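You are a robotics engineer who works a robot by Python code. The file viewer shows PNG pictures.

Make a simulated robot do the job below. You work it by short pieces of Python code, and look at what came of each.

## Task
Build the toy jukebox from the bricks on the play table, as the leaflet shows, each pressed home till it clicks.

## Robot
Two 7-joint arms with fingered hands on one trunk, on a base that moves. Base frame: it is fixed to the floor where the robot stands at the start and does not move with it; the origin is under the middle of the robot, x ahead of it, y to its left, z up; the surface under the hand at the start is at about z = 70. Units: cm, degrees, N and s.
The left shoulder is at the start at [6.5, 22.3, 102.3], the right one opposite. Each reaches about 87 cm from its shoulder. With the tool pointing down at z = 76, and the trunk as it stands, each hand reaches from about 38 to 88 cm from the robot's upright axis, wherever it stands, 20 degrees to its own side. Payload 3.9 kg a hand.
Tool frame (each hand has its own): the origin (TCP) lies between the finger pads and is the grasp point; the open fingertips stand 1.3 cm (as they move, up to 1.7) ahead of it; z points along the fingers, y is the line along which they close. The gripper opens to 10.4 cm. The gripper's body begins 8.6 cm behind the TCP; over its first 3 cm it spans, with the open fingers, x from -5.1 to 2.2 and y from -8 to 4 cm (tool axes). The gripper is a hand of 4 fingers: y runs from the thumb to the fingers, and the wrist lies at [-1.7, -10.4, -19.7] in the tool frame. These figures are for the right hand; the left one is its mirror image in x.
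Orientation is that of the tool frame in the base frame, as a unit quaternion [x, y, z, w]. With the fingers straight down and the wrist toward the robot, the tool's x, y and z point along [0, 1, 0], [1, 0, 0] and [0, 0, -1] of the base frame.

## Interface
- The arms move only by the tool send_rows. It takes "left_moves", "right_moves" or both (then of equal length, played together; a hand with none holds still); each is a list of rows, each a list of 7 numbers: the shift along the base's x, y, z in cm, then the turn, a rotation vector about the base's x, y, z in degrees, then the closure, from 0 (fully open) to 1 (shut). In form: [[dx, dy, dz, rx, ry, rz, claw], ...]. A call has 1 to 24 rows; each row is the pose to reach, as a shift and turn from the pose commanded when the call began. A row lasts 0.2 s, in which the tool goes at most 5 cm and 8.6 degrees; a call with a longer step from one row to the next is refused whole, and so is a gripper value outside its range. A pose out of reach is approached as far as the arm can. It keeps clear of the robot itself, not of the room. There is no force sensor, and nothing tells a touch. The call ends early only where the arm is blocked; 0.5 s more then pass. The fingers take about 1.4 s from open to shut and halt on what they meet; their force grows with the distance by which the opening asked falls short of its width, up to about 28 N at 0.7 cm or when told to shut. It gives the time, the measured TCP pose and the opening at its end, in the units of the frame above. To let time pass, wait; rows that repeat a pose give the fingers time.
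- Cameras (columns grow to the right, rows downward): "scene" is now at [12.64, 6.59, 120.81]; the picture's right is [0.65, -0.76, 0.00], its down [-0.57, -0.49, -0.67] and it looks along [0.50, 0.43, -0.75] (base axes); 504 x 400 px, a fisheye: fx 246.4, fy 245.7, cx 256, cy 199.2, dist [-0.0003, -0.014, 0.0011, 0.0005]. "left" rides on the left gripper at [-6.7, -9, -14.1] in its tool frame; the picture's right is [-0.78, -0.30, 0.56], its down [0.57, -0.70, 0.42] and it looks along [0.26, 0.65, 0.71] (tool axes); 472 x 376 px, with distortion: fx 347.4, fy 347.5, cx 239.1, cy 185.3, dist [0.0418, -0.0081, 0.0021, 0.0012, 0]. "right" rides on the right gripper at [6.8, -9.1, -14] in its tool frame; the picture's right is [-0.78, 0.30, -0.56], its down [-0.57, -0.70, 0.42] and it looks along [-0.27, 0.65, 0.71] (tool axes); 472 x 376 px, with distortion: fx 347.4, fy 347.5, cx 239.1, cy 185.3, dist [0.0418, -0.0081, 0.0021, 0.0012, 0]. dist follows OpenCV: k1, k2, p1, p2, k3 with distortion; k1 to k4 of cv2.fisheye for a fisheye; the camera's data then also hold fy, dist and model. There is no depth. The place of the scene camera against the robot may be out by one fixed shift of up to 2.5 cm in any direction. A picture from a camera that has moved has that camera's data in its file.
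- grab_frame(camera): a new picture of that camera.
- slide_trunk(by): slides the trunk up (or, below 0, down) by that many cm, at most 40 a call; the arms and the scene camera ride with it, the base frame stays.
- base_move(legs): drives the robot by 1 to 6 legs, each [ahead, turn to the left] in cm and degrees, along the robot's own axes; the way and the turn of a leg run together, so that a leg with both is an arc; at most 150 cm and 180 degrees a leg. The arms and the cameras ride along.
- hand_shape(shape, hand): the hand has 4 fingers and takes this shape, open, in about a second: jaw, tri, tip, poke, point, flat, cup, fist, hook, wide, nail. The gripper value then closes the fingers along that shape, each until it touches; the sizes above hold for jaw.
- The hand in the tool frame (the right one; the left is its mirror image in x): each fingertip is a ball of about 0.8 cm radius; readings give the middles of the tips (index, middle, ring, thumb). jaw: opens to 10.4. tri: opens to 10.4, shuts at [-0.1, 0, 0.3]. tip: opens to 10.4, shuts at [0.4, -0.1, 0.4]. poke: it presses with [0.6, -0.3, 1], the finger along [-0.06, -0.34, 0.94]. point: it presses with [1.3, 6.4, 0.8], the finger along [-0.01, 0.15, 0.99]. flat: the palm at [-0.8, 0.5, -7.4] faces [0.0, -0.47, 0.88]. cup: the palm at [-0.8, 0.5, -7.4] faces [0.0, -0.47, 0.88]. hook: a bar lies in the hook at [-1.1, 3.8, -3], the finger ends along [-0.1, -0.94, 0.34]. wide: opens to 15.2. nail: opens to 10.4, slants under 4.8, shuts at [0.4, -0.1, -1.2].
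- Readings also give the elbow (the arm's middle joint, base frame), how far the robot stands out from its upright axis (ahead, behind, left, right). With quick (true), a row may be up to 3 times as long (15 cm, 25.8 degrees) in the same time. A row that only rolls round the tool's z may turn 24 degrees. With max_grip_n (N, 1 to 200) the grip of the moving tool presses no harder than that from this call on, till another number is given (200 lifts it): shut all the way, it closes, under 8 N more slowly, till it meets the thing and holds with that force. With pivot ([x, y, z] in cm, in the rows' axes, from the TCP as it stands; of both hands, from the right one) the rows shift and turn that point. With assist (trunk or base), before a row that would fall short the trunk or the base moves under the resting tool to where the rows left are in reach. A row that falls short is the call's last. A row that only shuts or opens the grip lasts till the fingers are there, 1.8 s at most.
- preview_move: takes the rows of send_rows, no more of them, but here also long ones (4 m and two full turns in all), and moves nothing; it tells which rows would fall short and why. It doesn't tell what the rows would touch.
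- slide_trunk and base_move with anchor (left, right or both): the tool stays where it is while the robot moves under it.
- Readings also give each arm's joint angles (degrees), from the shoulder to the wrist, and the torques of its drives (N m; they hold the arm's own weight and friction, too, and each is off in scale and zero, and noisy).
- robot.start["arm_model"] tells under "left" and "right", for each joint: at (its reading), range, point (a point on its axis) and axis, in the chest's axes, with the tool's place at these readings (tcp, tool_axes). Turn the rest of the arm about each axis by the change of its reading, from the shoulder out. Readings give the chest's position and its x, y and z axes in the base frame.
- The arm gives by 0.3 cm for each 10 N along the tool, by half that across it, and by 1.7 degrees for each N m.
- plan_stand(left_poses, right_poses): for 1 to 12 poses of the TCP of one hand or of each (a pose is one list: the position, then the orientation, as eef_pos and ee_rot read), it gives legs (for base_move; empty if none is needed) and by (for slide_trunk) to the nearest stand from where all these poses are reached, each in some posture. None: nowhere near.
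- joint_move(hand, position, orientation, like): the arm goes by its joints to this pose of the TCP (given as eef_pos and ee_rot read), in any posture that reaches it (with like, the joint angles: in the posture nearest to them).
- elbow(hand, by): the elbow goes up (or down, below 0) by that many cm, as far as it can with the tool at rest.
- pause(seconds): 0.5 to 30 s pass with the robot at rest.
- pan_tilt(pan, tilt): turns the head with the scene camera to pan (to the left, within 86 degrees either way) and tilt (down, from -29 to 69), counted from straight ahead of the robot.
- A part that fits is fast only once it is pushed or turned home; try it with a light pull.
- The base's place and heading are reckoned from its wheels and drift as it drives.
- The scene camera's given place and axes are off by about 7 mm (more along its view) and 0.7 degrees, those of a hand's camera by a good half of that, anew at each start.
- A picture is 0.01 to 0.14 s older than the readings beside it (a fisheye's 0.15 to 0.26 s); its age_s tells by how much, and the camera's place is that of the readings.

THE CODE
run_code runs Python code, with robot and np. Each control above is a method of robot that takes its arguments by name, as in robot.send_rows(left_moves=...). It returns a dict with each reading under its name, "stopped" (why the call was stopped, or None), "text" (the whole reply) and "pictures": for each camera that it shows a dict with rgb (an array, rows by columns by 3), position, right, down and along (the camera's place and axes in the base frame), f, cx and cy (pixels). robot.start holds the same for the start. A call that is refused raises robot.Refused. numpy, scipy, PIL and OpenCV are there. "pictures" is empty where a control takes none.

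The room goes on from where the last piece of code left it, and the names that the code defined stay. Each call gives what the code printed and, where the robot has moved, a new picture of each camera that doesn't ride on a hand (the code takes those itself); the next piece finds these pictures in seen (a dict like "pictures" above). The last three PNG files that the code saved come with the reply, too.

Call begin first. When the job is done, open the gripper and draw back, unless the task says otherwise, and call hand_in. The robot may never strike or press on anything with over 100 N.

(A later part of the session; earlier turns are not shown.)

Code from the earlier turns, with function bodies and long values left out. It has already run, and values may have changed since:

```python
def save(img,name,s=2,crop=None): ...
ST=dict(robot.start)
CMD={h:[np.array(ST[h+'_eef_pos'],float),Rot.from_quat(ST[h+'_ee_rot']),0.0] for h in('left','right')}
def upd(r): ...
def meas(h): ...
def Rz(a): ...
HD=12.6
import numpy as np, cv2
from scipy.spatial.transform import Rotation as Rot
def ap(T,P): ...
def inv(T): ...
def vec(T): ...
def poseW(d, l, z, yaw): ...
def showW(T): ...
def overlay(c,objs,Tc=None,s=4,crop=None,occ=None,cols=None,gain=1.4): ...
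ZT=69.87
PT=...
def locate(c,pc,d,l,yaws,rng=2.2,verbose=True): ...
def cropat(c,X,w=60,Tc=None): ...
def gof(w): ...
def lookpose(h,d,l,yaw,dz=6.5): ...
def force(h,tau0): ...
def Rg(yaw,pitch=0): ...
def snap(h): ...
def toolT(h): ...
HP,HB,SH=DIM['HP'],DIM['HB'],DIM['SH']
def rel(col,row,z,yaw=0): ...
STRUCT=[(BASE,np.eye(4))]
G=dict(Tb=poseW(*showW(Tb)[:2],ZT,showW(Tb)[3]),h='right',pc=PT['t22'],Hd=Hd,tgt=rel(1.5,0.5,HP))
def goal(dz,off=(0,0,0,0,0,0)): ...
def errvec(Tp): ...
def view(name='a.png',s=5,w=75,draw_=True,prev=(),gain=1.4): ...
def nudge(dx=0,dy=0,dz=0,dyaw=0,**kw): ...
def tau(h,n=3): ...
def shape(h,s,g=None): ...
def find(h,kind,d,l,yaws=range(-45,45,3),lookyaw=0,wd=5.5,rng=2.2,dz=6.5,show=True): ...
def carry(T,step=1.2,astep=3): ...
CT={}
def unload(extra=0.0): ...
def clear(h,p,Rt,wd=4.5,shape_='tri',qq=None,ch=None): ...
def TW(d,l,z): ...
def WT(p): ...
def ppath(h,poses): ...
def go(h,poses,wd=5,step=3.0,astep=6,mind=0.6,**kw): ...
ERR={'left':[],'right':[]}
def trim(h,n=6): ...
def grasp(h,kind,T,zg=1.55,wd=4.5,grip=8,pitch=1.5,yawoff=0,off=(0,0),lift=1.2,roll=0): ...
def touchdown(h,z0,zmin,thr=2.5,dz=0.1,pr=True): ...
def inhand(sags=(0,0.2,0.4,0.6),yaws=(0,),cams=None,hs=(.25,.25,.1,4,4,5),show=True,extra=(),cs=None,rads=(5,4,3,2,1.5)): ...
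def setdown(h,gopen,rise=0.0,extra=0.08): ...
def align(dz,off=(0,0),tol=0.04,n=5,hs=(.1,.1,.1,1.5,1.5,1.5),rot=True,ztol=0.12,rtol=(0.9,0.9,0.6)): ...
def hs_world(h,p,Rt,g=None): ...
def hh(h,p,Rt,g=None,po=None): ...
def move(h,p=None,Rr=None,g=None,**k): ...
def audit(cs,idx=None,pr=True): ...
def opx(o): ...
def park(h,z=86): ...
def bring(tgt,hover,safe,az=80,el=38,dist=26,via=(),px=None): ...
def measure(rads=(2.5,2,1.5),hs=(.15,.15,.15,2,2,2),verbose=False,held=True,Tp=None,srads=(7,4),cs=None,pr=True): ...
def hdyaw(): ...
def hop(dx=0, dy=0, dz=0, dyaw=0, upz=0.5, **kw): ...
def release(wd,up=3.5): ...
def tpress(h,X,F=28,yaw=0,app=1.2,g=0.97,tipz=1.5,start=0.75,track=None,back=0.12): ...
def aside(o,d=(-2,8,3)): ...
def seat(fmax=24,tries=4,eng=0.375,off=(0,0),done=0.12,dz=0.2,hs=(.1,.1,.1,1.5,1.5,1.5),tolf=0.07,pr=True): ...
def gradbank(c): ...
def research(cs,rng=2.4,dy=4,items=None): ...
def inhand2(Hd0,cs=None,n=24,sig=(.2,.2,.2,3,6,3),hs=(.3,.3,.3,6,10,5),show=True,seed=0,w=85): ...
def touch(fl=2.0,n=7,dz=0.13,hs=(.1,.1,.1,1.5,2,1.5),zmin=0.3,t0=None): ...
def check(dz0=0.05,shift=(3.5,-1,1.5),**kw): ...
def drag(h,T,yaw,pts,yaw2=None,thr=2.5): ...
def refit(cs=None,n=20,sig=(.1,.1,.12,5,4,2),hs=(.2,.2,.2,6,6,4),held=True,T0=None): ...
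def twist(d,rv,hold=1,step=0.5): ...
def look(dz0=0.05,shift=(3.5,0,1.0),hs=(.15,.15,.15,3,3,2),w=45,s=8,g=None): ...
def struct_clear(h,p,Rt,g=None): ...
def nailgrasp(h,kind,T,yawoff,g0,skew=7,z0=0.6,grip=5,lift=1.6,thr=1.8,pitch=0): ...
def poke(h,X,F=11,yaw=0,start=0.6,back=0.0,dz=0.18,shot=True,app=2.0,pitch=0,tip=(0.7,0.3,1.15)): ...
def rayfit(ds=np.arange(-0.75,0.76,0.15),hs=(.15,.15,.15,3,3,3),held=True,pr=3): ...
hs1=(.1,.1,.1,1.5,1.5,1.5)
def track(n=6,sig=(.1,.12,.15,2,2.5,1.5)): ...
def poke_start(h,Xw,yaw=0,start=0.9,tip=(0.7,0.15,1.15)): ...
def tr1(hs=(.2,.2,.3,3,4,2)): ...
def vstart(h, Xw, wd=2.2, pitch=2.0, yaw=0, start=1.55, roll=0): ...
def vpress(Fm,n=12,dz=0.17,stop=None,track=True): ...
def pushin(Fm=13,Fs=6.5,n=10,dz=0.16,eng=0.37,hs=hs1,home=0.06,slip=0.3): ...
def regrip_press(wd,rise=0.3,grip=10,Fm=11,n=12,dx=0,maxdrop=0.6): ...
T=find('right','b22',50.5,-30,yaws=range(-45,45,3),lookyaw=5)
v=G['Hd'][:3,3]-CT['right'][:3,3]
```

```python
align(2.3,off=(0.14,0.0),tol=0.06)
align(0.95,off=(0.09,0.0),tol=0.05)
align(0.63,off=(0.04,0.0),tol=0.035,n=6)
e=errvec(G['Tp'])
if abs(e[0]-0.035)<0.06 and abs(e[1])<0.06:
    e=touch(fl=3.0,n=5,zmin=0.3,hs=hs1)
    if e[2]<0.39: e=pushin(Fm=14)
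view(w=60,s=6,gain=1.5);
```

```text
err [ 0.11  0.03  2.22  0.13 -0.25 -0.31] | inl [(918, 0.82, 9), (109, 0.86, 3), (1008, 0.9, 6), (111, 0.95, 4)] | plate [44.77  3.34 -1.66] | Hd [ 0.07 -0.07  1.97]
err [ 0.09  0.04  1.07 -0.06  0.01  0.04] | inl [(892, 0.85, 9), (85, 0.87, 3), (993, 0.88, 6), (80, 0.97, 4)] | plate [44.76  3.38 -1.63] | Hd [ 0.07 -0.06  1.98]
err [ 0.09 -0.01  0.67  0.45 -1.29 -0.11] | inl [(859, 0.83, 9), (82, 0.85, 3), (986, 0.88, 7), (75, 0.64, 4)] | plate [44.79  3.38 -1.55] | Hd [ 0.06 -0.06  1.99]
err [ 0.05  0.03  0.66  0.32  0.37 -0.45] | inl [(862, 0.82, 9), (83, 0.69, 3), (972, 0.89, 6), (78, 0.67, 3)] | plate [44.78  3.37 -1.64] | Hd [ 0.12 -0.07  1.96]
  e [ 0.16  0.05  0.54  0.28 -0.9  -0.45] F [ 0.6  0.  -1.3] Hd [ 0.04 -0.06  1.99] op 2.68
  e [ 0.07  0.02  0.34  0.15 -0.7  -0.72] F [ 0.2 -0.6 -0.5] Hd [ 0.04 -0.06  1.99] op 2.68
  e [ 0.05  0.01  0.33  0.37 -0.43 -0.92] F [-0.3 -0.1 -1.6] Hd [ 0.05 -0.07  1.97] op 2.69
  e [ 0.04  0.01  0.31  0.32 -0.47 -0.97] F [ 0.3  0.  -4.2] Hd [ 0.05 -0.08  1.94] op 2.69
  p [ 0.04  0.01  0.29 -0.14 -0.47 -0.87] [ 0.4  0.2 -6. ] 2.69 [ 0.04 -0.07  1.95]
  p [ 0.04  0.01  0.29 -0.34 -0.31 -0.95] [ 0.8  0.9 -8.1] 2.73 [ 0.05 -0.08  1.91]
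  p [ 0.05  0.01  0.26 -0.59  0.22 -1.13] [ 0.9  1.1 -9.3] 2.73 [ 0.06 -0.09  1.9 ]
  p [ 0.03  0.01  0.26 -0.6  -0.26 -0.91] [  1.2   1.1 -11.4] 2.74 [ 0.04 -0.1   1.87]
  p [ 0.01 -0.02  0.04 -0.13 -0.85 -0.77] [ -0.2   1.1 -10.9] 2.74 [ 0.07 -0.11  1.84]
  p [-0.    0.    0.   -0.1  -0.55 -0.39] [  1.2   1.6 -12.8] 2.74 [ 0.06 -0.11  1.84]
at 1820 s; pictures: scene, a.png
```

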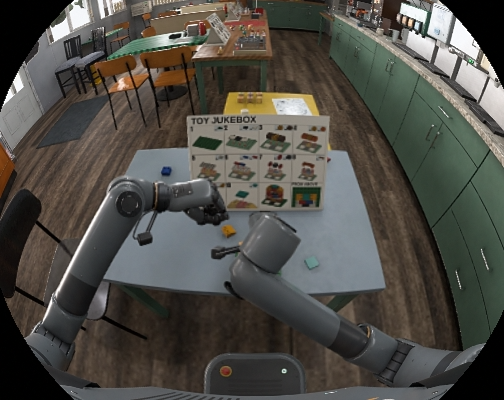

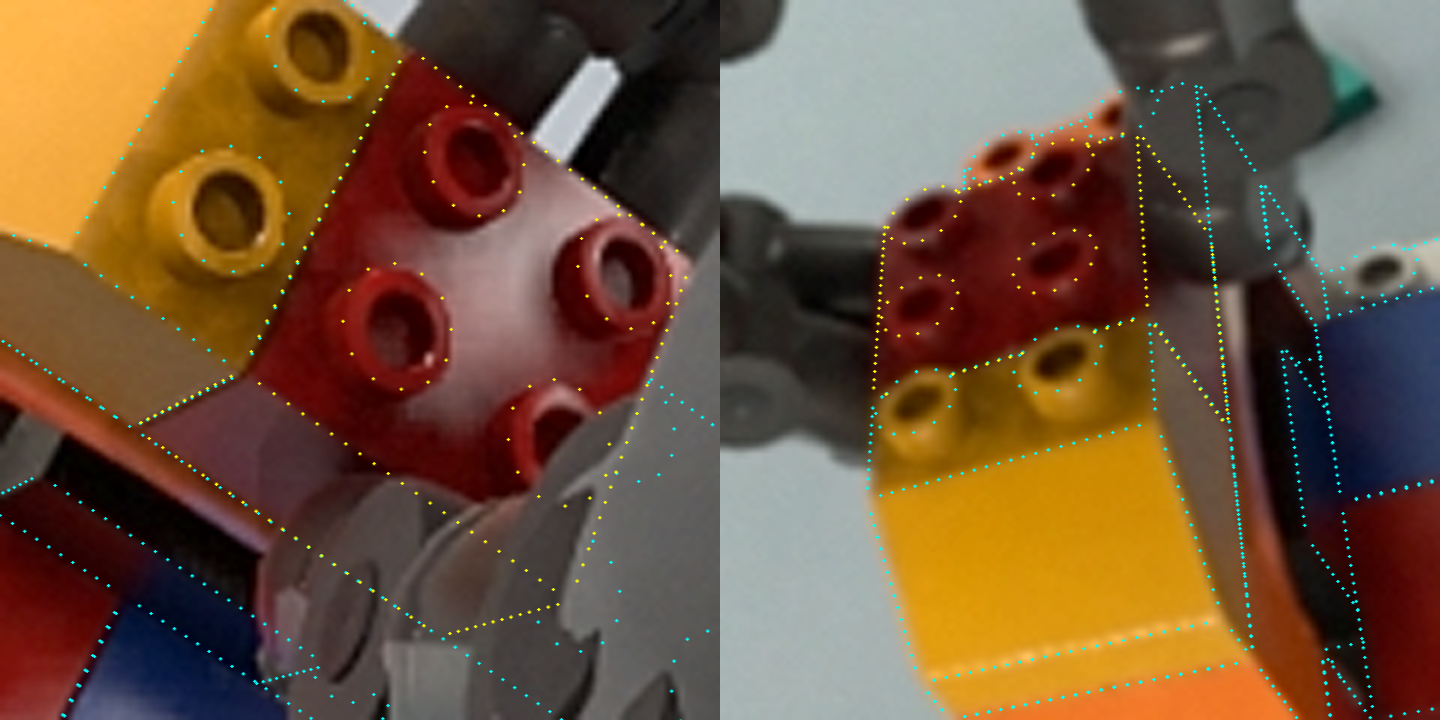

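```python
release(4.4,up=3.8)
e=check(0.03,w=70,s=5)
STRUCT.append((PT['b22'],rel(3.5,2.5,2*HP+4*HB)))
move('right',CMD['right'][0]+Rz(HD).apply([0,-6,1]),quiet=True);park('right')
move('left',CMD['left'][0]+Rz(HD).apply([0,6,2]),quiet=True)
go('left',[(TW(52,22,ZT+15),Rg(-10,0))],wd=3);shape('left','tri',gof(4.5))
pg=TW(55.51,12.05,ZT+1.68)
print(clear('left',pg,Rg(34.2),4.5),[round(struct_clear('left',pg+[0,0,z],Rg(34.2)),1) for z in (0,3,6,10)],ppath('left',[(pg+[0,0,12],Rg(34.2)),(pg,Rg(34.2))]))
p_,Rt=lookpose('left',55.51,12.05,20,6.5);print(WT(p_),struct_clear('left',p_,Rt),clear('left',p_,Rt,4.5))
```

```text
plate [44.73  3.48 -1.69] was [44.68  3.44 -1.69] score 4.38 [(1246, 0.76, 13), (1192, 0.85, 13)]
err [ 0.02  0.01 -0.02  0.01 -0.4  -0.32] | inl [(1039, 0.85, 9), (90, 0.93, 4), (1051, 0.89, 9), (112, 0.79, 4)] | plate [44.73  3.49 -1.65] | Hd [ 0.06 -0.11  1.84]
preview: every row is in reach
left at [51.92 21.88 85.  ] q [  6.  30. -24. 124.  15. -80.  28.] elbow [13. 40. 92.] min clear 14.5 arm clear 13.0
preview: every row is in reach
(np.float64(2.946231012199795), np.int64(1), np.float64(7.38000000000001)) [np.float64(1.5), np.float64(3.7), np.float64(4.3), np.float64(5.1)] True
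[51.32 14.78 77.37] 3.69277169544559 (np.float64(9.250348466625445), np.int64(1), np.float64(13.200000000000003))
at 1835 s; pictures: scene, a.png
```

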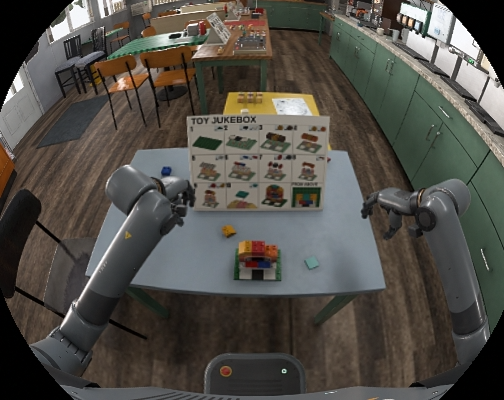

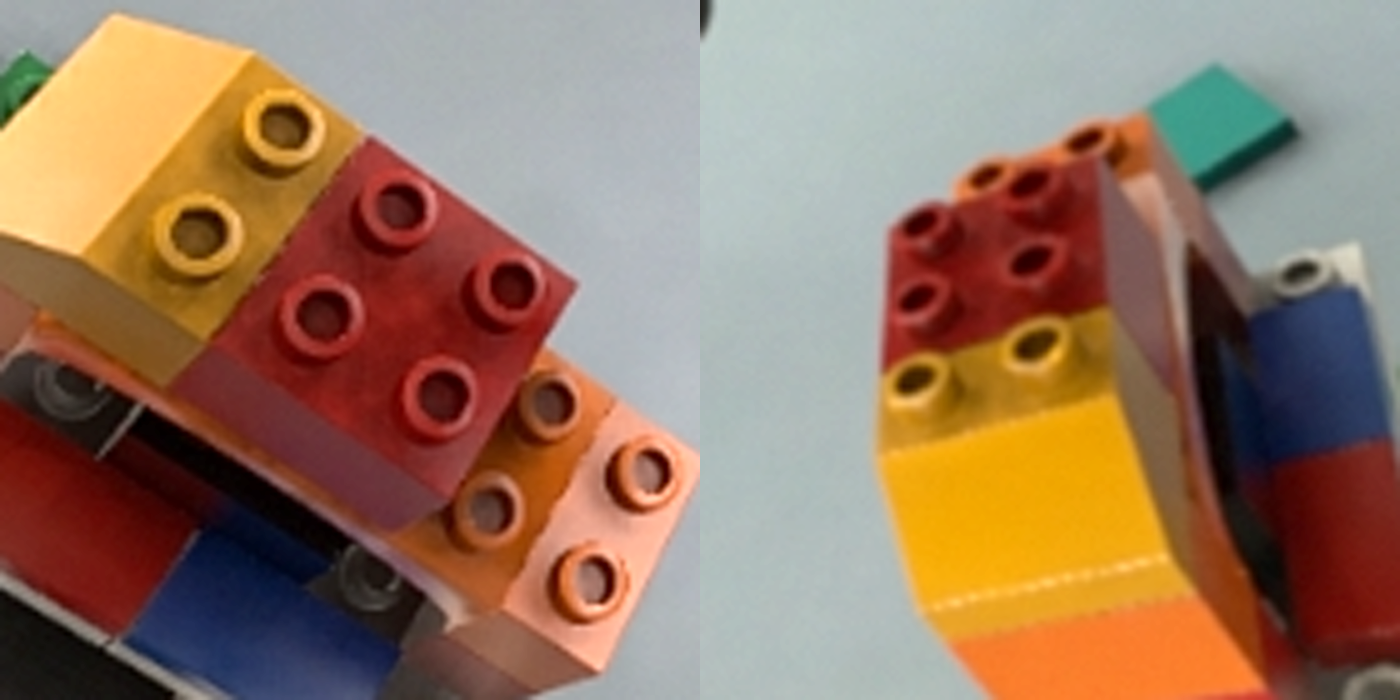

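```python
def struct_detail(h,p,Rt,g=None,top_=4):
    P,r=hs_world(h,p,Rt,g);out=[]
    for j,(pc,T) in enumerate(STRUCT):
        M=G['Tb']@T;lo=pc.E[:,:3].min(0);hi=pc.E[:,:3].max(0);hi[2]=max(hi[2],pc.h+SH*(pc.kind!='tile'));q=np.abs(ap(inv(M),P)-(lo+hi)/2)-(hi-lo)/2
        d=np.linalg.norm(np.maximum(q,0),axis=1)+np.minimum(q.max(1),0)-r;i=d.argmin();out.append((round(float(d[i]),1),j,pc.kind,int(i),Rt.inv().apply(P[i]-p).round(1).tolist(),float(r[i])))
    return sorted(out)[:top_]
for y in (34.2,26):
    print(y);[print('  ',o) for o in struct_detail('left',pg+Rg(y).apply([0.4,0,0]),Rg(y))]
```

```text
34.2
   (1.5, 18, 'slope', 37, [1.5, -5.0, -13.5], 4.5)
   (1.9, 0, 'plate', 19, [0.0, -3.9, -1.3], 1.2)
   (2.9, 17, 'arch', 37, [1.5, -5.0, -13.5], 4.5)
   (3.1, 19, 'brick', 38, [1.6, -6.8, -15.6], 4.933333333333334)
26
   (1.8, 0, 'plate', 19, [-0.0, -3.8, -1.3], 1.2)
   (1.8, 18, 'slope', 37, [1.5, -5.0, -13.5], 4.5)
   (3.1, 17, 'arch', 37, [1.5, -5.0, -13.5], 4.5)
   (3.6, 19, 'brick', 38, [1.6, -6.8, -15.6], 4.933333333333334)
at 1835 s; pictures: none, as the robot has not moved
```

```python
h='left';p_,Rt=lookpose('left',55.51,12.05,10,6.5);print(struct_clear(h,p_,Rt))
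go(h,[(p_+[0,0,7],Rt),(p_,Rt)],wd=4.5,hold=1)
c=snap(h);T=locate(c,PT['slope'],55.51,12.05,range(26,44,2),rng=1.0);save(overlay(c,[(PT['slope'],T)],s=4,crop=cropat(c,T[:3,3],70)),'f.png',1)
w=showW(T);pm=T[:3,3]+[0,0,7];print([round(struct_clear(h,p_+(pm-p_)*t,Rg(10+(w[3]-10)*t)),1) for t in np.linspace(0,1,5)])
go(h,[(pm,Rg(w[3]))],wd=4.5,step=1.5,astep=4)
grasp('left','slope',T,zg=1.68,wd=4.4,grip=10,pitch=0,yawoff=0,off=(0.3,0))
inhand2(G['Hd'].copy(),w=80,sig=(.08,.08,.1,3,3,3),n=10)
print(ST['left_joint angles'])
```

```text
5.10896870793262
preview: every row is in reach
left at [51.73 15.4  77.44] q [  7.  19. -38. 109. -10. -80.  54.] elbow [13. 34. 90.] min clear 8.7 arm clear 8.7
  view 0 grp 0: 116 edge pts inl 0.94 med 0.09 | 2 studs med 0.31
  located [55.39 12.19 69.87 34.67] score 3.12
[np.float64(5.1), np.float64(4.2), np.float64(3.6), np.float64(3.6), np.float64(4.1)]
preview: every row is in reach
left at [55.37 12.17 76.95] q [ 19.  10. -42.  92. -16. -93.  79.] elbow [19. 29. 90.] min clear 5.7 arm clear 5.7
trim [-0.08 -0.02  0.06] down: z 1.66 F [-0.9 -0.3  0.6]
closed 2.7 [[-0.88, 2.01, 0.36], [1.16, 2.09, 0.36], [3.02, -0.65, -6.3], [-0.02, -2.31, 0.24]]
lifted 2.73 [[-0.88, 2.01, 0.36], [1.05, 2.05, 0.37], [2.95, -0.5, -6.41], [-0.02, -2.31, 0.24]]
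  score 122 [-0.2   0.07  1.83] [70.87 34.76 -0.17  0.19]
  score 122 [-0.2   0.06  1.82] [70.88 34.85 -0.43  0.26]
  score 122 [-0.2   0.07  1.83] [70.87 34.76 -0.21  0.19]
  score 122 [-0.2   0.07  1.83] [70.87 34.8  -0.25  0.22]
[20.0, 12.9, -47.0, 87.6, -13.5, -87.6, 85.5]
at 1846 s; pictures: scene, f.png, h.png
```

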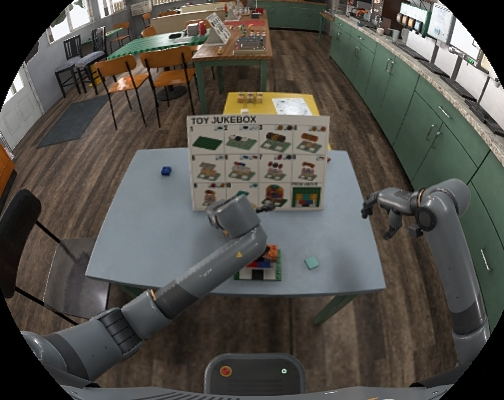

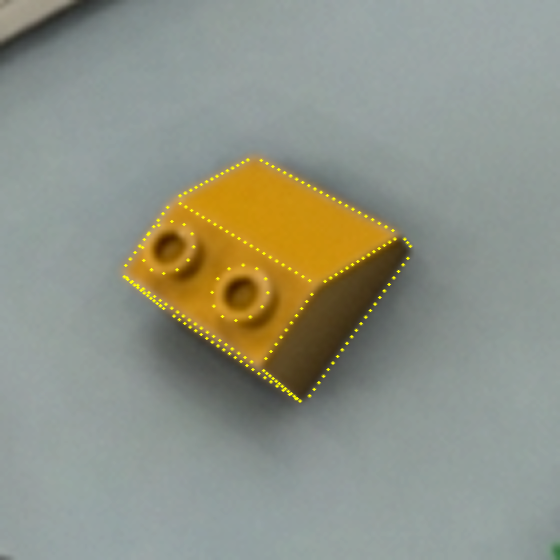

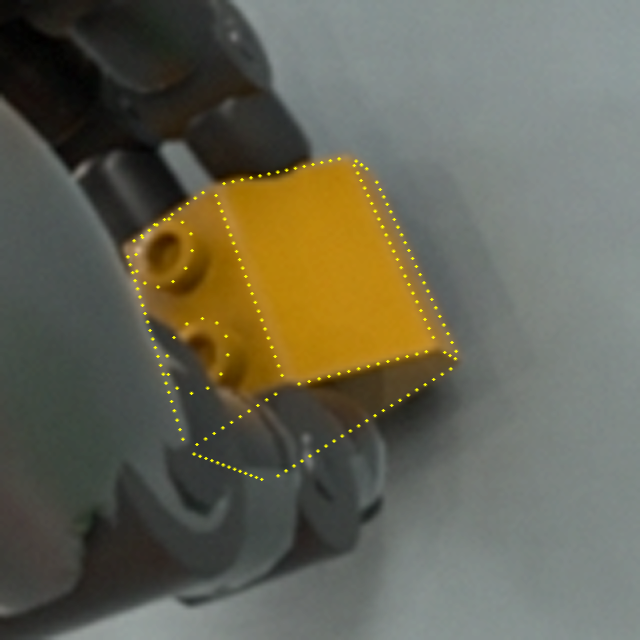

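```python
v=G['Hd'][:3,3]-CT['left'][:3,3];G['Hd'][:3,3]+=v/v[2]*(1.72-G['Hd'][2,3])
move('left',CMD['left'][0]+Rz(HD).apply([0,1.5,5]),quiet=True,step=0.9)
bring(rel(5.5,2.5,2*HP+4*HB,0),hover=2.9,safe=12.6,az=70,el=36,dist=26,via=[poseW(53,11,ZT+12.6,5)])
rayfit(ds=np.arange(-0.3,0.31,0.15));measure(cs=G['cs']);print(hh('left',*CMD['left'][:2]),struct_clear('right',*CMD['right'][:2]),ST['left_joint angles'],ST['right_joint angles']);view(w=70,s=5,gain=1.4);
```

```text
preview: every row is in reach
left at [44.67  0.53 84.23] q [ 20.  14. -58. 116.  -9. -96.  62.] elbow [19. 31. 91.] min clear 9.9 arm clear 18.7
opening 2.73
err [ 0.15 -0.05  2.9   0.64 -1.91  0.7 ] | inl [(1040, 0.87, 6), (116, 0.92, 1), (953, 0.83, 13), (121, 0.91, 2)] | plate [44.71  3.59 -1.7 ] | Hd [-0.29 -0.04  1.69]
err [ 0.15 -0.05  2.91  0.67 -2.09  0.68] | inl [(1040, 0.87, 6), (116, 0.92, 1), (953, 0.83, 13), (121, 0.9, 2)] | plate [44.7   3.58 -1.69] | Hd [-0.3  -0.04  1.68]
  score 241 d -0.30 [ 0.16 -0.06  2.92  0.64 -2.12  0.71]
  score 241 d -0.15 [ 0.16 -0.05  2.91  0.65 -2.11  0.7 ]
  score 241 d 0.00 [ 0.15 -0.05  2.91  0.66 -2.1   0.68]
err [ 0.15 -0.05  2.91  0.67 -2.11  0.68] | inl [(1040, 0.87, 6), (116, 0.92, 1), (953, 0.82, 13), (121, 0.9, 2)] | plate [44.7   3.58 -1.69] | Hd [-0.3  -0.04  1.68]
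4.124379167745362 10.48534639092551 [18.9, 14.5, -58.8, 115.5, -9.4, -94.5, 62.9] [0.8, 33.2, -6.4, 120.6, 79.2, -66.4, -46.0]
at 1860 s; pictures: scene, a.png
```

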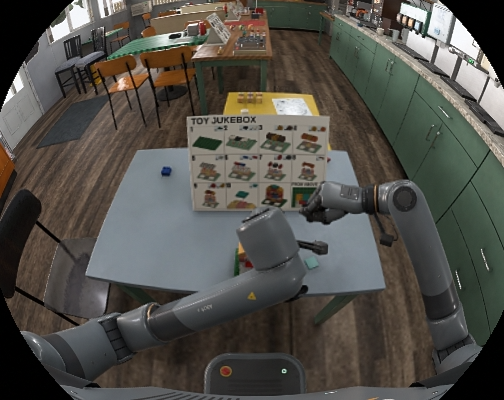

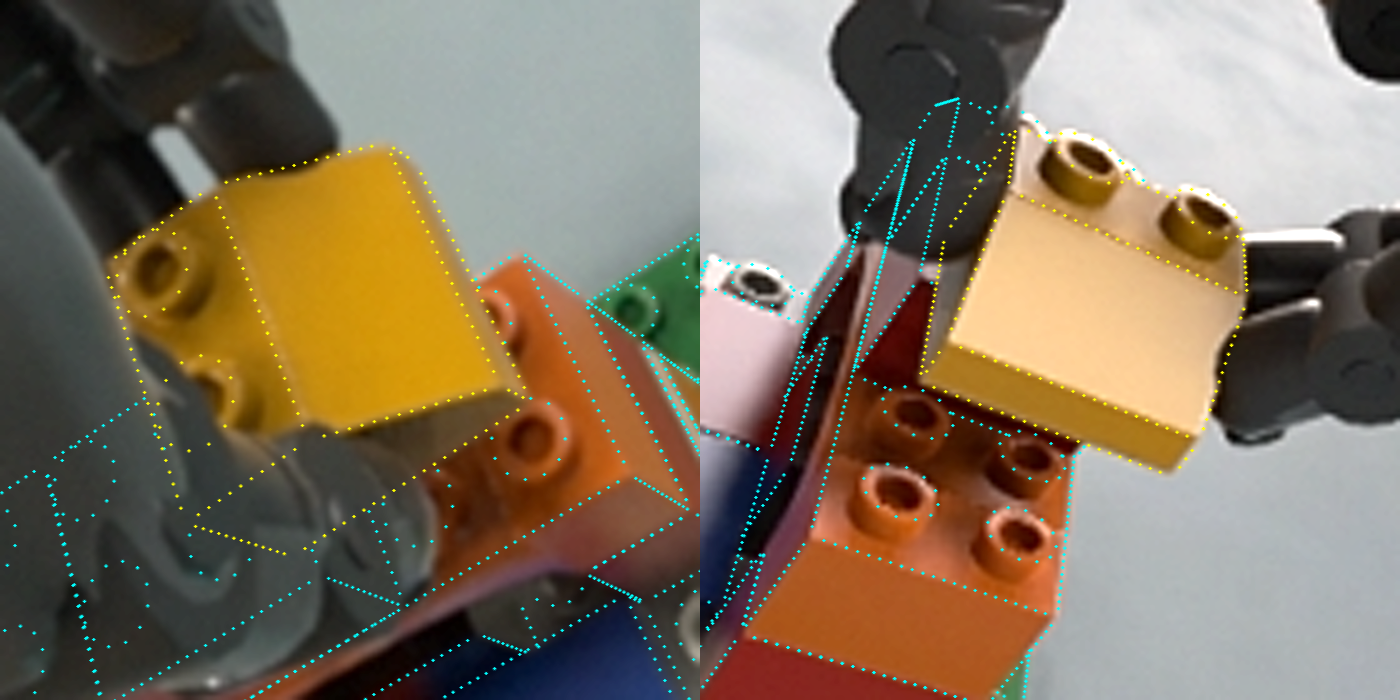

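```python
align(2.3,off=(0.2,0.0),tol=0.06)
t0=tau('left',1)
align(1.0,off=(0.14,0.0),tol=0.06,n=3);print(force('left',t0).round(1))
align(0.63,off=(0.04,0.0),tol=0.035,n=6);print(force('left',t0).round(1))
e=errvec(G['Tp'])
if abs(e[0]-0.035)<0.06 and abs(e[1])<0.06 and abs(e[5])<1.2:
    e=touch(fl=3.0,n=5,zmin=0.3,hs=hs1)
    if e[2]<0.39: e=pushin(Fm=14,n=12)
view(w=60,s=6,gain=1.4);
```

```text
err [ 0.22 -0.03  2.4   0.63 -0.55  0.25] | inl [(1032, 0.87, 6), (114, 0.94, 1), (927, 0.82, 12), (121, 0.91, 2)] | plate [44.73  3.63 -1.73] | Hd [-0.3  -0.05  1.67]
err [ 0.15 -0.02  0.96  0.56 -0.72  0.11] | inl [(1012, 0.87, 6), (113, 0.94, 1), (838, 0.85, 12), (121, 0.9, 2)] | plate [44.7   3.6  -1.74] | Hd [-0.29 -0.04  1.7 ]
[-1.5  0.7  1.2]
err [ 0.09  0.02  0.7   0.38 -0.56  0.11] | inl [(1009, 0.88, 6), (113, 0.96, 1), (817, 0.87, 11), (118, 0.92, 2)] | plate [44.73  3.59 -1.72] | Hd [-0.29 -0.04  1.7 ]
err [ 0.08  0.01  0.69  0.38 -0.52  0.12] | inl [(1017, 0.88, 6), (114, 0.95, 1), (818, 0.86, 11), (118, 0.92, 2)] | plate [44.73  3.59 -1.72] | Hd [-0.29 -0.04  1.69]
err [ 0.08  0.03  0.58  0.39 -0.37  0.22] | inl [(1015, 0.87, 6), (114, 0.96, 1), (814, 0.87, 13), (118, 0.9, 2)] | plate [44.75  3.57 -1.76] | Hd [-0.29 -0.04  1.69]
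err [ 0.07  0.03  0.58  0.36 -0.34  0.21] | inl [(1009, 0.88, 6), (114, 0.96, 1), (816, 0.87, 13), (120, 0.91, 2)] | plate [44.73  3.58 -1.77] | Hd [-0.29 -0.04  1.69]
[-1.   0.7  0.5]
  e [ 0.08  0.07  0.51 -1.12  0.34  0.7 ] F [ 0.7 -0.2 -0.6] Hd [-0.28 -0.02  1.67] op 2.61
  e [-0.    0.    0.38 -1.39  0.62  0.58] F [ 0.3 -0.3 -0.1] Hd [-0.27 -0.01  1.67] op 2.61
  e [-0.01  0.01  0.33 -1.4   0.49  0.14] F [ 0.8 -0.4 -1.7] Hd [-0.26 -0.03  1.66] op 2.64
  e [-0.02  0.01  0.29 -1.22 -0.1   0.28] F [-0.6 -0.4 -2.2] Hd [-0.26 -0.03  1.63] op 2.66
  p [-0.01  0.01  0.29 -1.25 -0.26  0.16] [ 0.7 -0.8 -4.5] 2.67 [-0.26 -0.03  1.62]
  p [-0.02  0.01  0.26 -1.17 -0.62  0.14] [ 1.3 -1.5 -7.7] 2.69 [-0.25 -0.03  1.59]
  p [-0.02  0.02  0.25 -1.03 -0.82  0.1 ] [ 1.2 -1.8 -9.8] 2.69 [-0.24 -0.04  1.56]
  p [-0.01  0.01  0.24 -0.94 -1.16  0.14] [  1.4  -2.2 -11.4] 2.73 [-0.24 -0.05  1.51]
  p [-0.    0.01  0.07 -0.72 -1.63  0.07] [  0.9  -2.  -10.6] 2.73 [-0.24 -0.04  1.5 ]
  p [-0.    0.01 -0.04 -0.4  -1.54  0.05] [  1.3  -2.1 -12.1] 2.76 [-0.24 -0.04  1.49]
  p [-0.    0.01 -0.05 -0.12 -1.41  0.02] [  2.   -2.5 -13.9] 2.77 [-0.23 -0.03  1.46]
at 1873 s; pictures: scene, a.png
```

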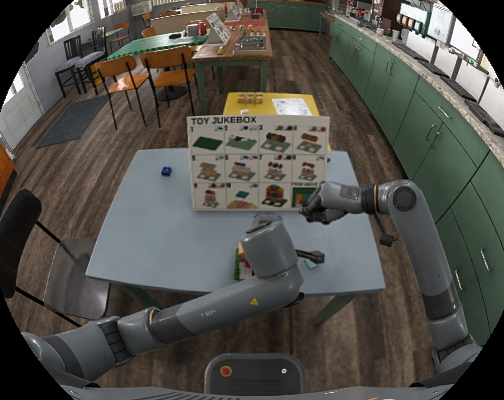

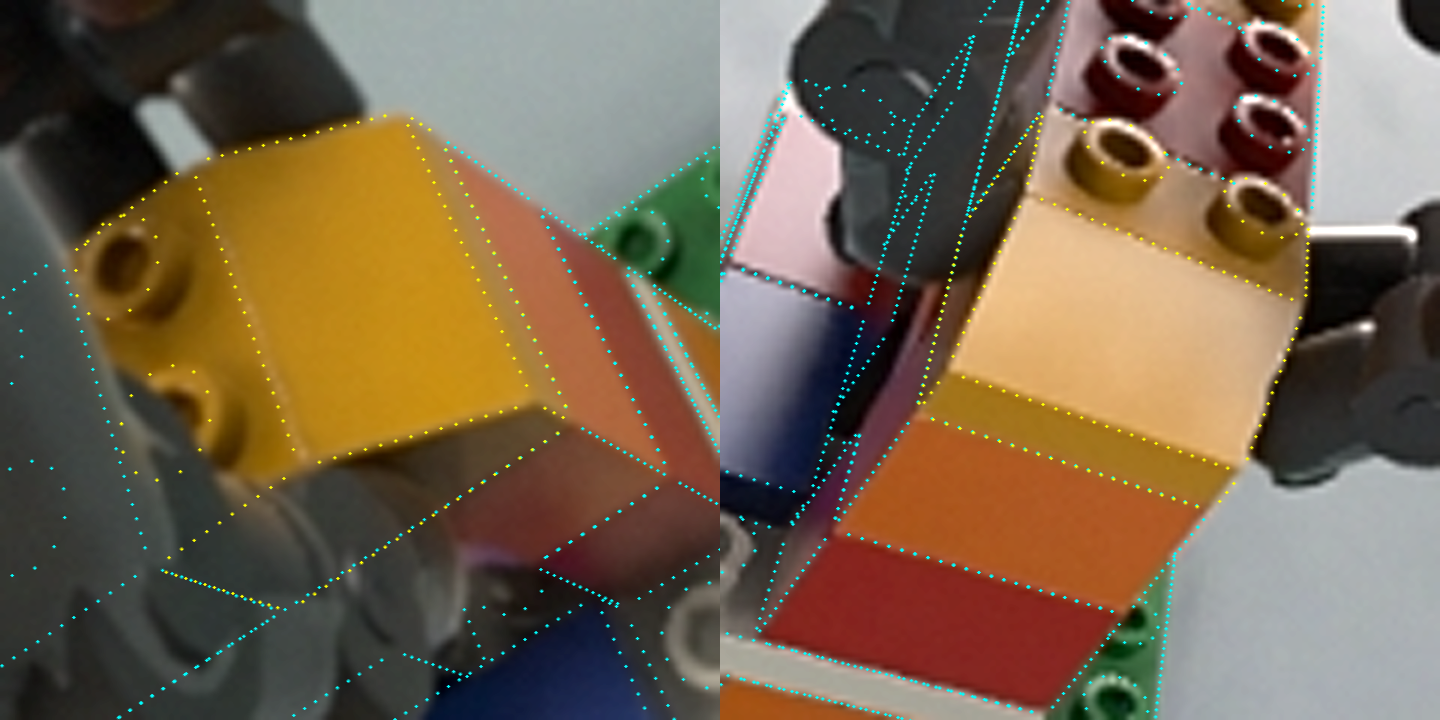

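```python
regrip_press(3.9,rise=0.25,grip=12,Fm=14,dx=0.5)
release(4.4,up=3.8)
e=check(0.03,w=70,s=5)
STRUCT.append((PT['slope'],rel(5.5,2.5,2*HP+4*HB,0)))
audit(G['cs'],[17,18,19,20]);
```

```text
regrip 2.5 10.69@2 10.65@6 10.59@8 10.57@10 10.54@14 10.60@16
plate [44.67  3.59 -1.66] was [44.72  3.6  -1.58] score 4.49 [(1221, 0.72, 14), (1281, 0.81, 17)]
err [ 0.01  0.02 -0.02  0.38  0.39  0.12] | inl [(949, 0.81, 12), (149, 0.86, 2), (1101, 0.84, 15), (159, 0.77, 2)] | plate [44.66  3.6  -1.7 ] | Hd [-0.23 -0.03  1.46]
17 arch [-0.01  0.   -0.09 -0.29 -1.11  0.13] [(111, 0), (163, 0)]
18 slope [ 0.04  0.02  0.    0.11 -0.25 -0.31] [(72, 2), (83, 2)]
19 brick [-0.02 -0.04 -0.   -0.99  0.87  0.8 ] [(130, 4), (104, 4)]
20 slope [ 0.01  0.01 -0.02  0.32  0.32  0.08] [(147, 2), (158, 2)]
at 1886 s; pictures: scene, a.png
```

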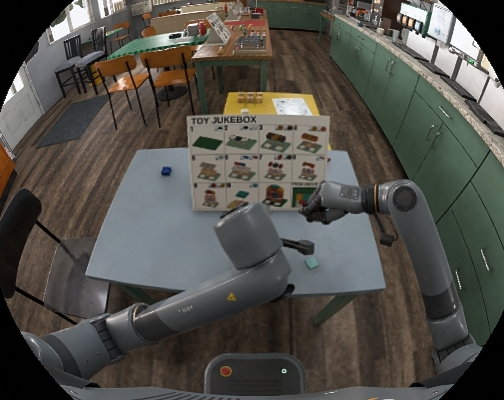

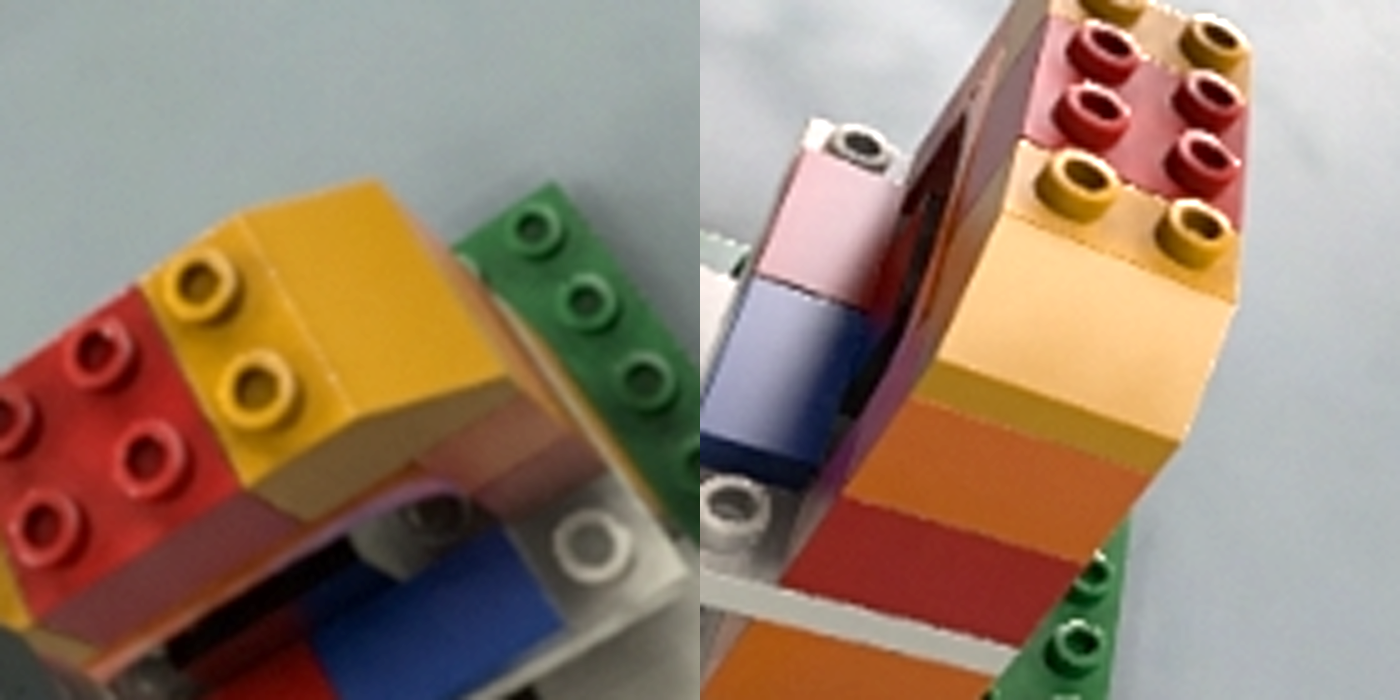

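```python
move('left',CMD['left'][0]+Rz(HD).apply([0,7,1]),quiet=True);park('left')
move('right',CMD['right'][0]+Rz(HD).apply([-1,-5,0]),quiet=True)
go('right',[(TW(46,-17,ZT+14),Rg(20,0))],wd=3)
p_,Rt=lookpose('right',44.5,-12,15,6.5);print(WT(p_),struct_clear('right',p_,Rt))
T=find('right','t22',44.5,-12,yaws=range(-45,45,3),lookyaw=15,wd=4.5)
w=showW(T);print(ST['right_joint angles'],[round(struct_clear('right',T[:3,3]+[0,0,z],Rg(w[3],1.5)),1) for z in (1.5,5,9,13)])
```

```text
preview: every row is in reach
right at [ 46.05 -16.97  83.9 ] q [ -7.  32. -15. 133.  23. -78.  12.] elbow [  6. -32.  92.] min clear 18.5 arm clear 17.7
[ 42.64 -16.64  77.37] 11.859618838047005
  view 0 grp 0: 111 edge pts inl 0.69 med 0.48 | 0 studs med 0.00
  located [ 44.7  -11.76  69.87  21.92] score 2.97
[-17.6, 29.0, -20.2, 130.4, 11.6, -67.2, 14.4] [np.float64(5.4), np.float64(6.7), np.float64(7.2), np.float64(7.6)]
at 1896 s; pictures: scene, f.png
```

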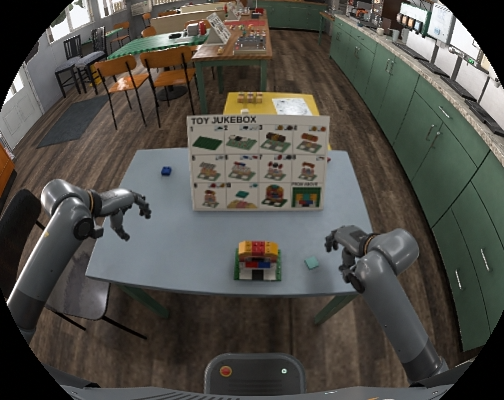

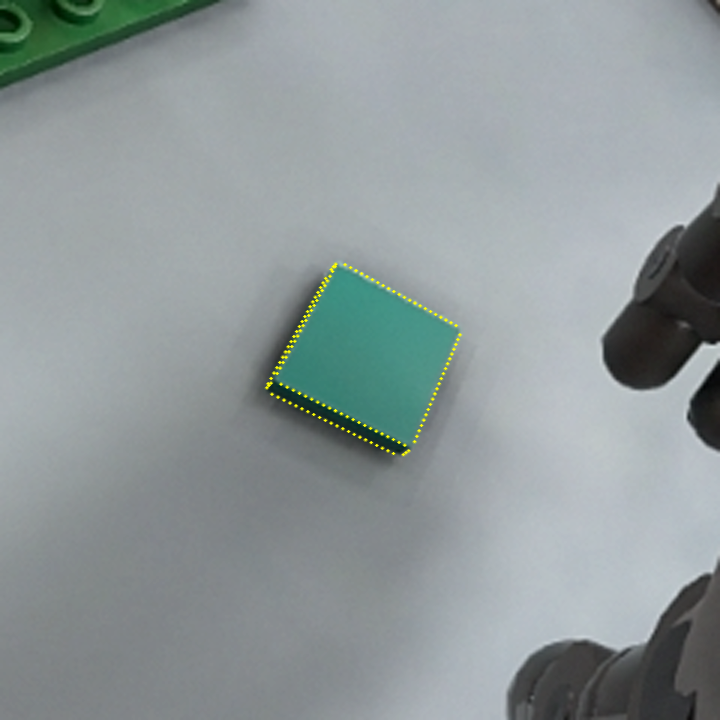

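```python
grasp('right','t22',T,zg=1.52,wd=4.4,grip=8,pitch=1.5)
Hd0=G['Hd'].copy();Hd0[2,3]+=0.25
inhand2(Hd0,w=70,sig=(.1,.1,.15,3,3,3),n=14,show=False)
h='right';p=CMD[h][0].copy();Hd1=G['Hd'].copy()
for k in range(2):
    move(h,p+Rz(HD).apply([0,-1.5,0.3]),Rg(12,1.5),quiet=True,step=1.5,astep=3.5);move(h,p,Rg(16,1.5),quiet=True,step=1.5,astep=3.5,hold=1);upd(robot.pause(seconds=2));print(ST['right_opening'],ST['right_fingertips'])
inhand2(Hd1,w=70,sig=(.05,.05,.08,2,2,2),n=6);print(vec(inv(Hd1)@G['Hd']))
```

```text
trim [ 0.04 -0.    0.01] down: z 1.60 F [-0.1 -0.1  1. ]
closed 1.85 [[0.83, 1.22, 0.43], [-1.13, 1.43, 0.3], [-3.05, -0.67, -5.8], [0.03, -1.91, 0.16]]
lifted 1.45 [[0.77, 1.06, 0.43], [-1.12, 1.55, 0.36], [-2.98, -0.51, -6.32], [-0.01, -1.82, 0.26]]
  score 63 [-0.19 -0.38  1.97] [70.63 23.92 -1.14 -0.63]
  score 62 [-0.24 -0.32  2.09] [70.51 23.95 -0.17 -1.04]
  score 56 [-0.21 -0.36  2.01] [70.6  23.99 -0.66 -0.8 ]
  score 53 [-0.2  -0.28  1.97] [70.63 20.84 -9.5  -1.7 ]
1.45 [[0.77, 1.06, 0.43], [-1.12, 1.55, 0.36], [-2.98, -0.51, -6.32], [-0.01, -1.82, 0.26]]
1.45 [[0.77, 1.06, 0.43], [-1.12, 1.55, 0.36], [-2.98, -0.51, -6.32], [-0.01, -1.82, 0.26]]
  score 64 [-0.19 -0.37  1.98] [70.55 17.9  -1.06  0.1 ]
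  score 64 [-0.21 -0.35  2.03] [70.51 17.89 -0.79 -0.02]
  score 64 [-0.19 -0.38  1.97] [70.57 17.88 -1.21  0.15]
  score 64 [-0.19 -0.38  1.98] [70.56 17.81 -1.38  0.01]
[ 0.    0.01 -0.01  0.02  0.48  0.08]
at 1910 s; pictures: scene, h.png
```

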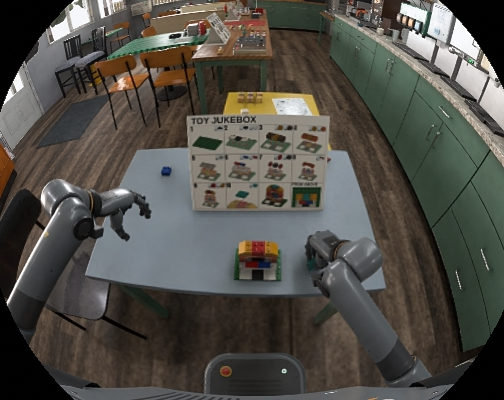

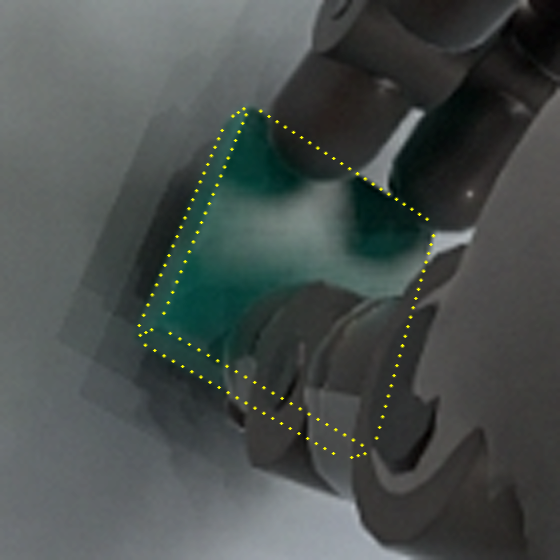

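```python
w=setdown('right',gof(4.4),extra=0.1)
T=find('right','t22',w[0],w[1],yaws=range(6,30,3),lookyaw=15,wd=4.4,rng=1.2)
h='right';w=showW(T);Rt=Rg(w[3],2.0);c=T[:3,3]+Rt.apply([0.05,0.12,0]);c[2]=ZT
move(h,c+[0,0,5],Rt,g=gof(4.4),quiet=True,step=2.5,max_grip_n=200);move(h,c+[0,0,3.7],quiet=True);move(h,c+[0,0,2.8],quiet=True);trim(h,4)
t0,F=touchdown(h,ZT+1.8,ZT+1.0,thr=2.2)
G['Hd']=inv(toolT(h))@T
move(h,g=1,hold=2,max_grip_n=8,quiet=True);print('closed',ST[h+'_opening'],ST[h+'_fingertips'],meas(h)[0][2]-ZT)
move(h,CMD[h][0]+[0,0,1.4],step=0.4,hold=1,quiet=True);print('lifted',ST[h+'_opening'],ST[h+'_fingertips'])
Hd0=G['Hd'].copy();Hd0[2,3]+=0.25
inhand2(Hd0,w=70,sig=(.1,.1,.15,3,3,3),n=14)
```

```text
set down at [ 44.45 -12.03  69.97  17.8    0.26   0.58]
  view 0 grp 0: 108 edge pts inl 0.85 med 0.31 | 0 studs med 0.00
  located [ 44.41 -11.98  69.87  17.23] score 3.06
touch ['1.70/1.70/-0.0', '1.60/1.58/1.0', '1.50/1.44/0.1', '1.40/1.40/-1.2', '1.30/1.44/-2.3']
closed 2.63 [[0.79, 1.85, 0.4], [-1.04, 1.86, 0.35], [-3.03, -0.7, -5.96], [-0.14, -2.17, 0.15]] 1.4499999999999886
lifted 0.29 [[0.65, 0.75, 0.43], [-1.06, 0.76, 0.38], [-2.94, -0.69, -5.36], [0.04, -1.1, 0.34]]
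  score 53 [ 0.02 -0.23  1.79] [70.82 19.79  3.48  4.44]
  score 53 [-0.05 -0.29  1.89] [70.72 17.9  -4.75  0.36]
  score 51 [ 0.04 -0.25  1.73] [70.88 19.66  3.36  4.1 ]
  score 47 [ 0.02 -0.25  1.77] [70.84 19.58  2.52  3.81]
at 1927 s; pictures: scene, f.png, h.png
```

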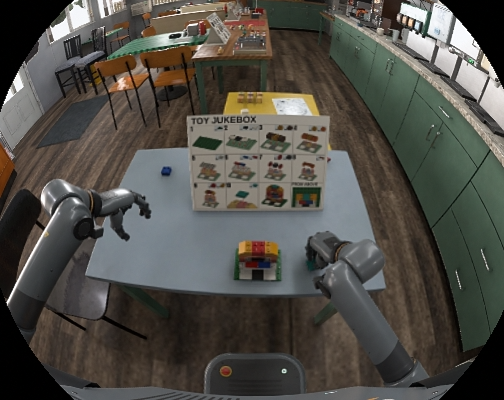

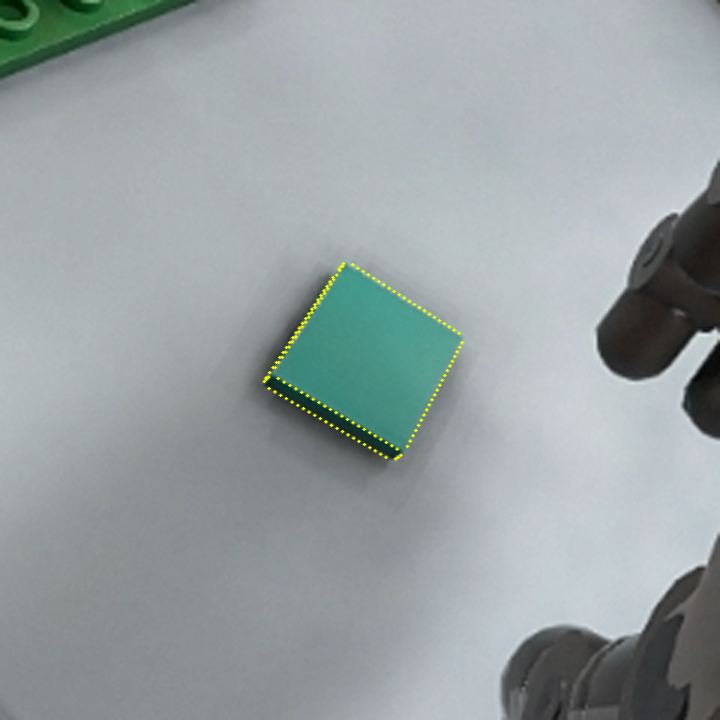

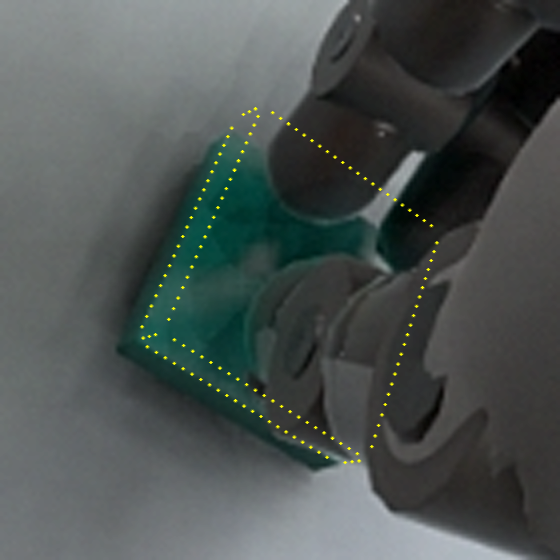

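```python
h='right';move(h,CMD[h][0]+[0,0,3],quiet=True);move(h,g=gof(4.4),quiet=True,max_grip_n=200)
T=find('right','t22',44.4,-12.0,yaws=range(3,33,3),lookyaw=12,wd=4.4,rng=1.5)
shape('right','nail');move('right',g=gof(4.2),quiet=True,hold=2,max_grip_n=200)
print([round(struct_clear('right',T[:3,3]+[0,0,z],Rg(showW(T)[3]-12,1.5)),1) for z in (0,4)])
nailgrasp('right','t22',T,0,gof(4.2),skew=11,z0=0.35,thr=2.5,pitch=1.5)
Tl=T.copy();Tl[2,3]+=1.3
inhand2(inv(toolT('right'))@Tl,w=70,sig=(.15,.15,.15,4,5,4),n=20)
```

```text
view 0 grp 0: 113 edge pts inl 0.61 med 0.42 | 0 studs med 0.00
  located [ 44.28 -12.09  69.87  17.68] score 2.93
[np.float64(6.6), np.float64(7.8)]
clear [12.2 13. ]
preview: every row is in reach
touch ['0.25/0.26/-0.5', '0.15/0.22/-1.1', '0.05/0.10/-0.8', '-0.05/0.04/1.2', '-0.15/-0.02/0.6', '-0.25/-0.35/-0.1', '-0.35/-0.39/-2.6']
closed 2.61 z -0.35 [ 1.1  0.  -3. ]
lifted 2.51 [0.93, 1.86, -1.2] [-0.04, -2.26, -1.27]
  score 88 [ 0.38 -0.12  0.08] [71.13 18.35  4.83  1.88]
  score 87 [ 0.37 -0.09  0.12] [71.09 18.41  5.23  1.66]
  score 85 [ 0.38 -0.1   0.1 ] [71.11 18.46  5.07  1.8 ]
  score 76 [0.36 0.01 0.15] [71.06 15.33 -0.81  1.06]
at 1945 s; pictures: scene, f.png, h.png
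```

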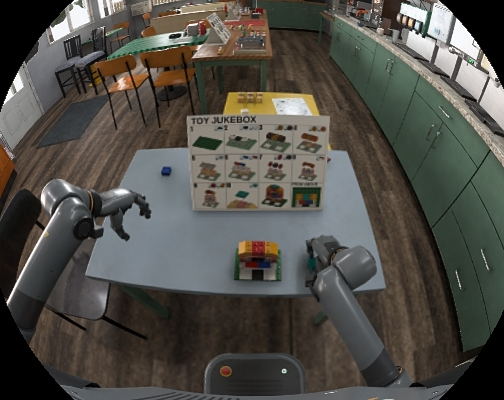

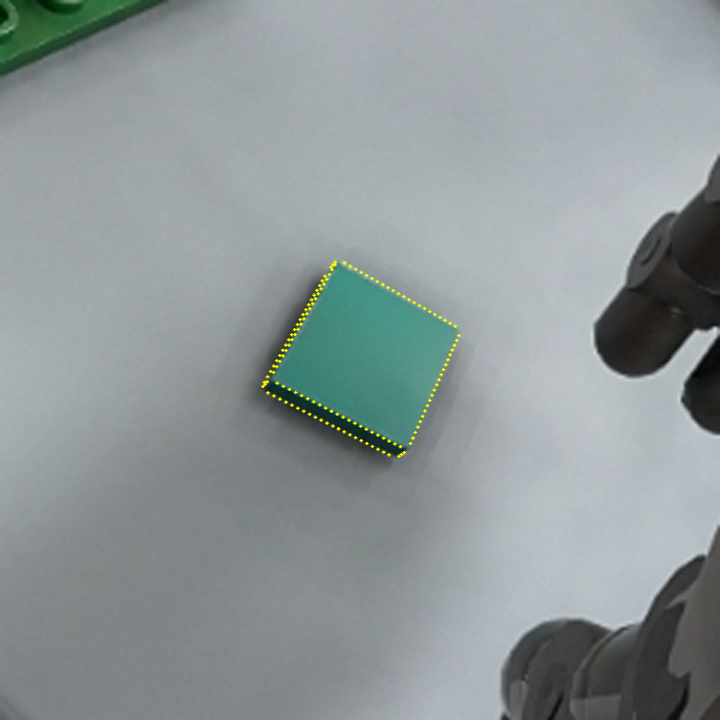

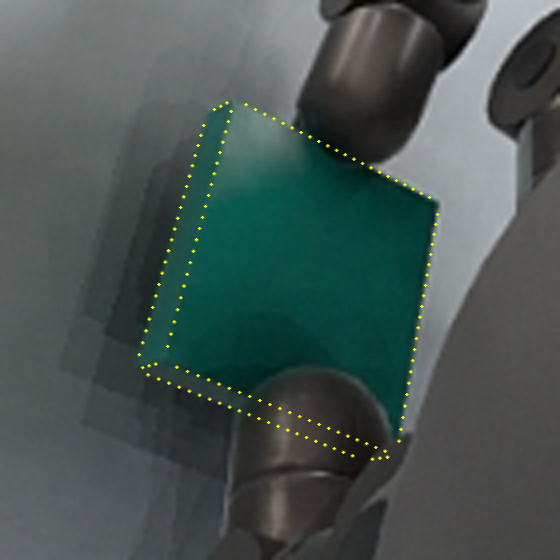

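```python
h='right';Hd1=G['Hd'].copy();w=showW(toolT(h)@G['Hd']);G['tgt']=rel(3.5,2.5,2*HP+5*HB)
carry(poseW(w[0],w[1]-1,ZT+1.3,showW(G['Tb'])[3]),step=1,astep=3)
for k in range(2):
    p=CMD[h][0].copy();move(h,p+Rz(HD).apply([0,-1.5,0.6]),quiet=True,step=1.5);move(h,p,quiet=True,step=1.5,hold=1);upd(robot.pause(seconds=2));print(ST['right_opening'],ST['right_fingertips'][0],ST['right_fingertips'][3])
inhand2(Hd1,w=70,sig=(.06,.06,.08,3,3,2),n=10);print(vec(inv(Hd1)@G['Hd']))
M=goal(1.7)@inv(G['Hd']);print(ppath(h,[(CMD[h][0]+[0,0,12],CMD[h][1]),(M[:3,3],Rot.from_matrix(M[:3,:3]))]),ST['right_joint angles'])
```

```text
2.51 [0.93, 1.86, -1.2] [-0.04, -2.26, -1.27]
2.51 [0.83, 1.86, -1.08] [0.04, -2.22, -1.28]
  score 92 [ 0.42 -0.07  0.06] [71.36 -2.42 -2.85 -0.23]
  score 92 [ 0.42 -0.07  0.06] [71.35 -2.41 -2.86 -0.26]
  score 92 [ 0.42 -0.07  0.06] [71.36 -2.44 -2.84 -0.24]
  score 91 [ 0.42 -0.07  0.06] [71.36 -2.41 -2.81 -0.24]
[-0.03  0.06  0.02 -1.58  0.12 -1.  ]
preview: every row is in reach
True [-12.0, 13.0, -29.0, 112.8, -17.8, -74.6, 41.5]
at 1954 s; pictures: scene, h.png
```

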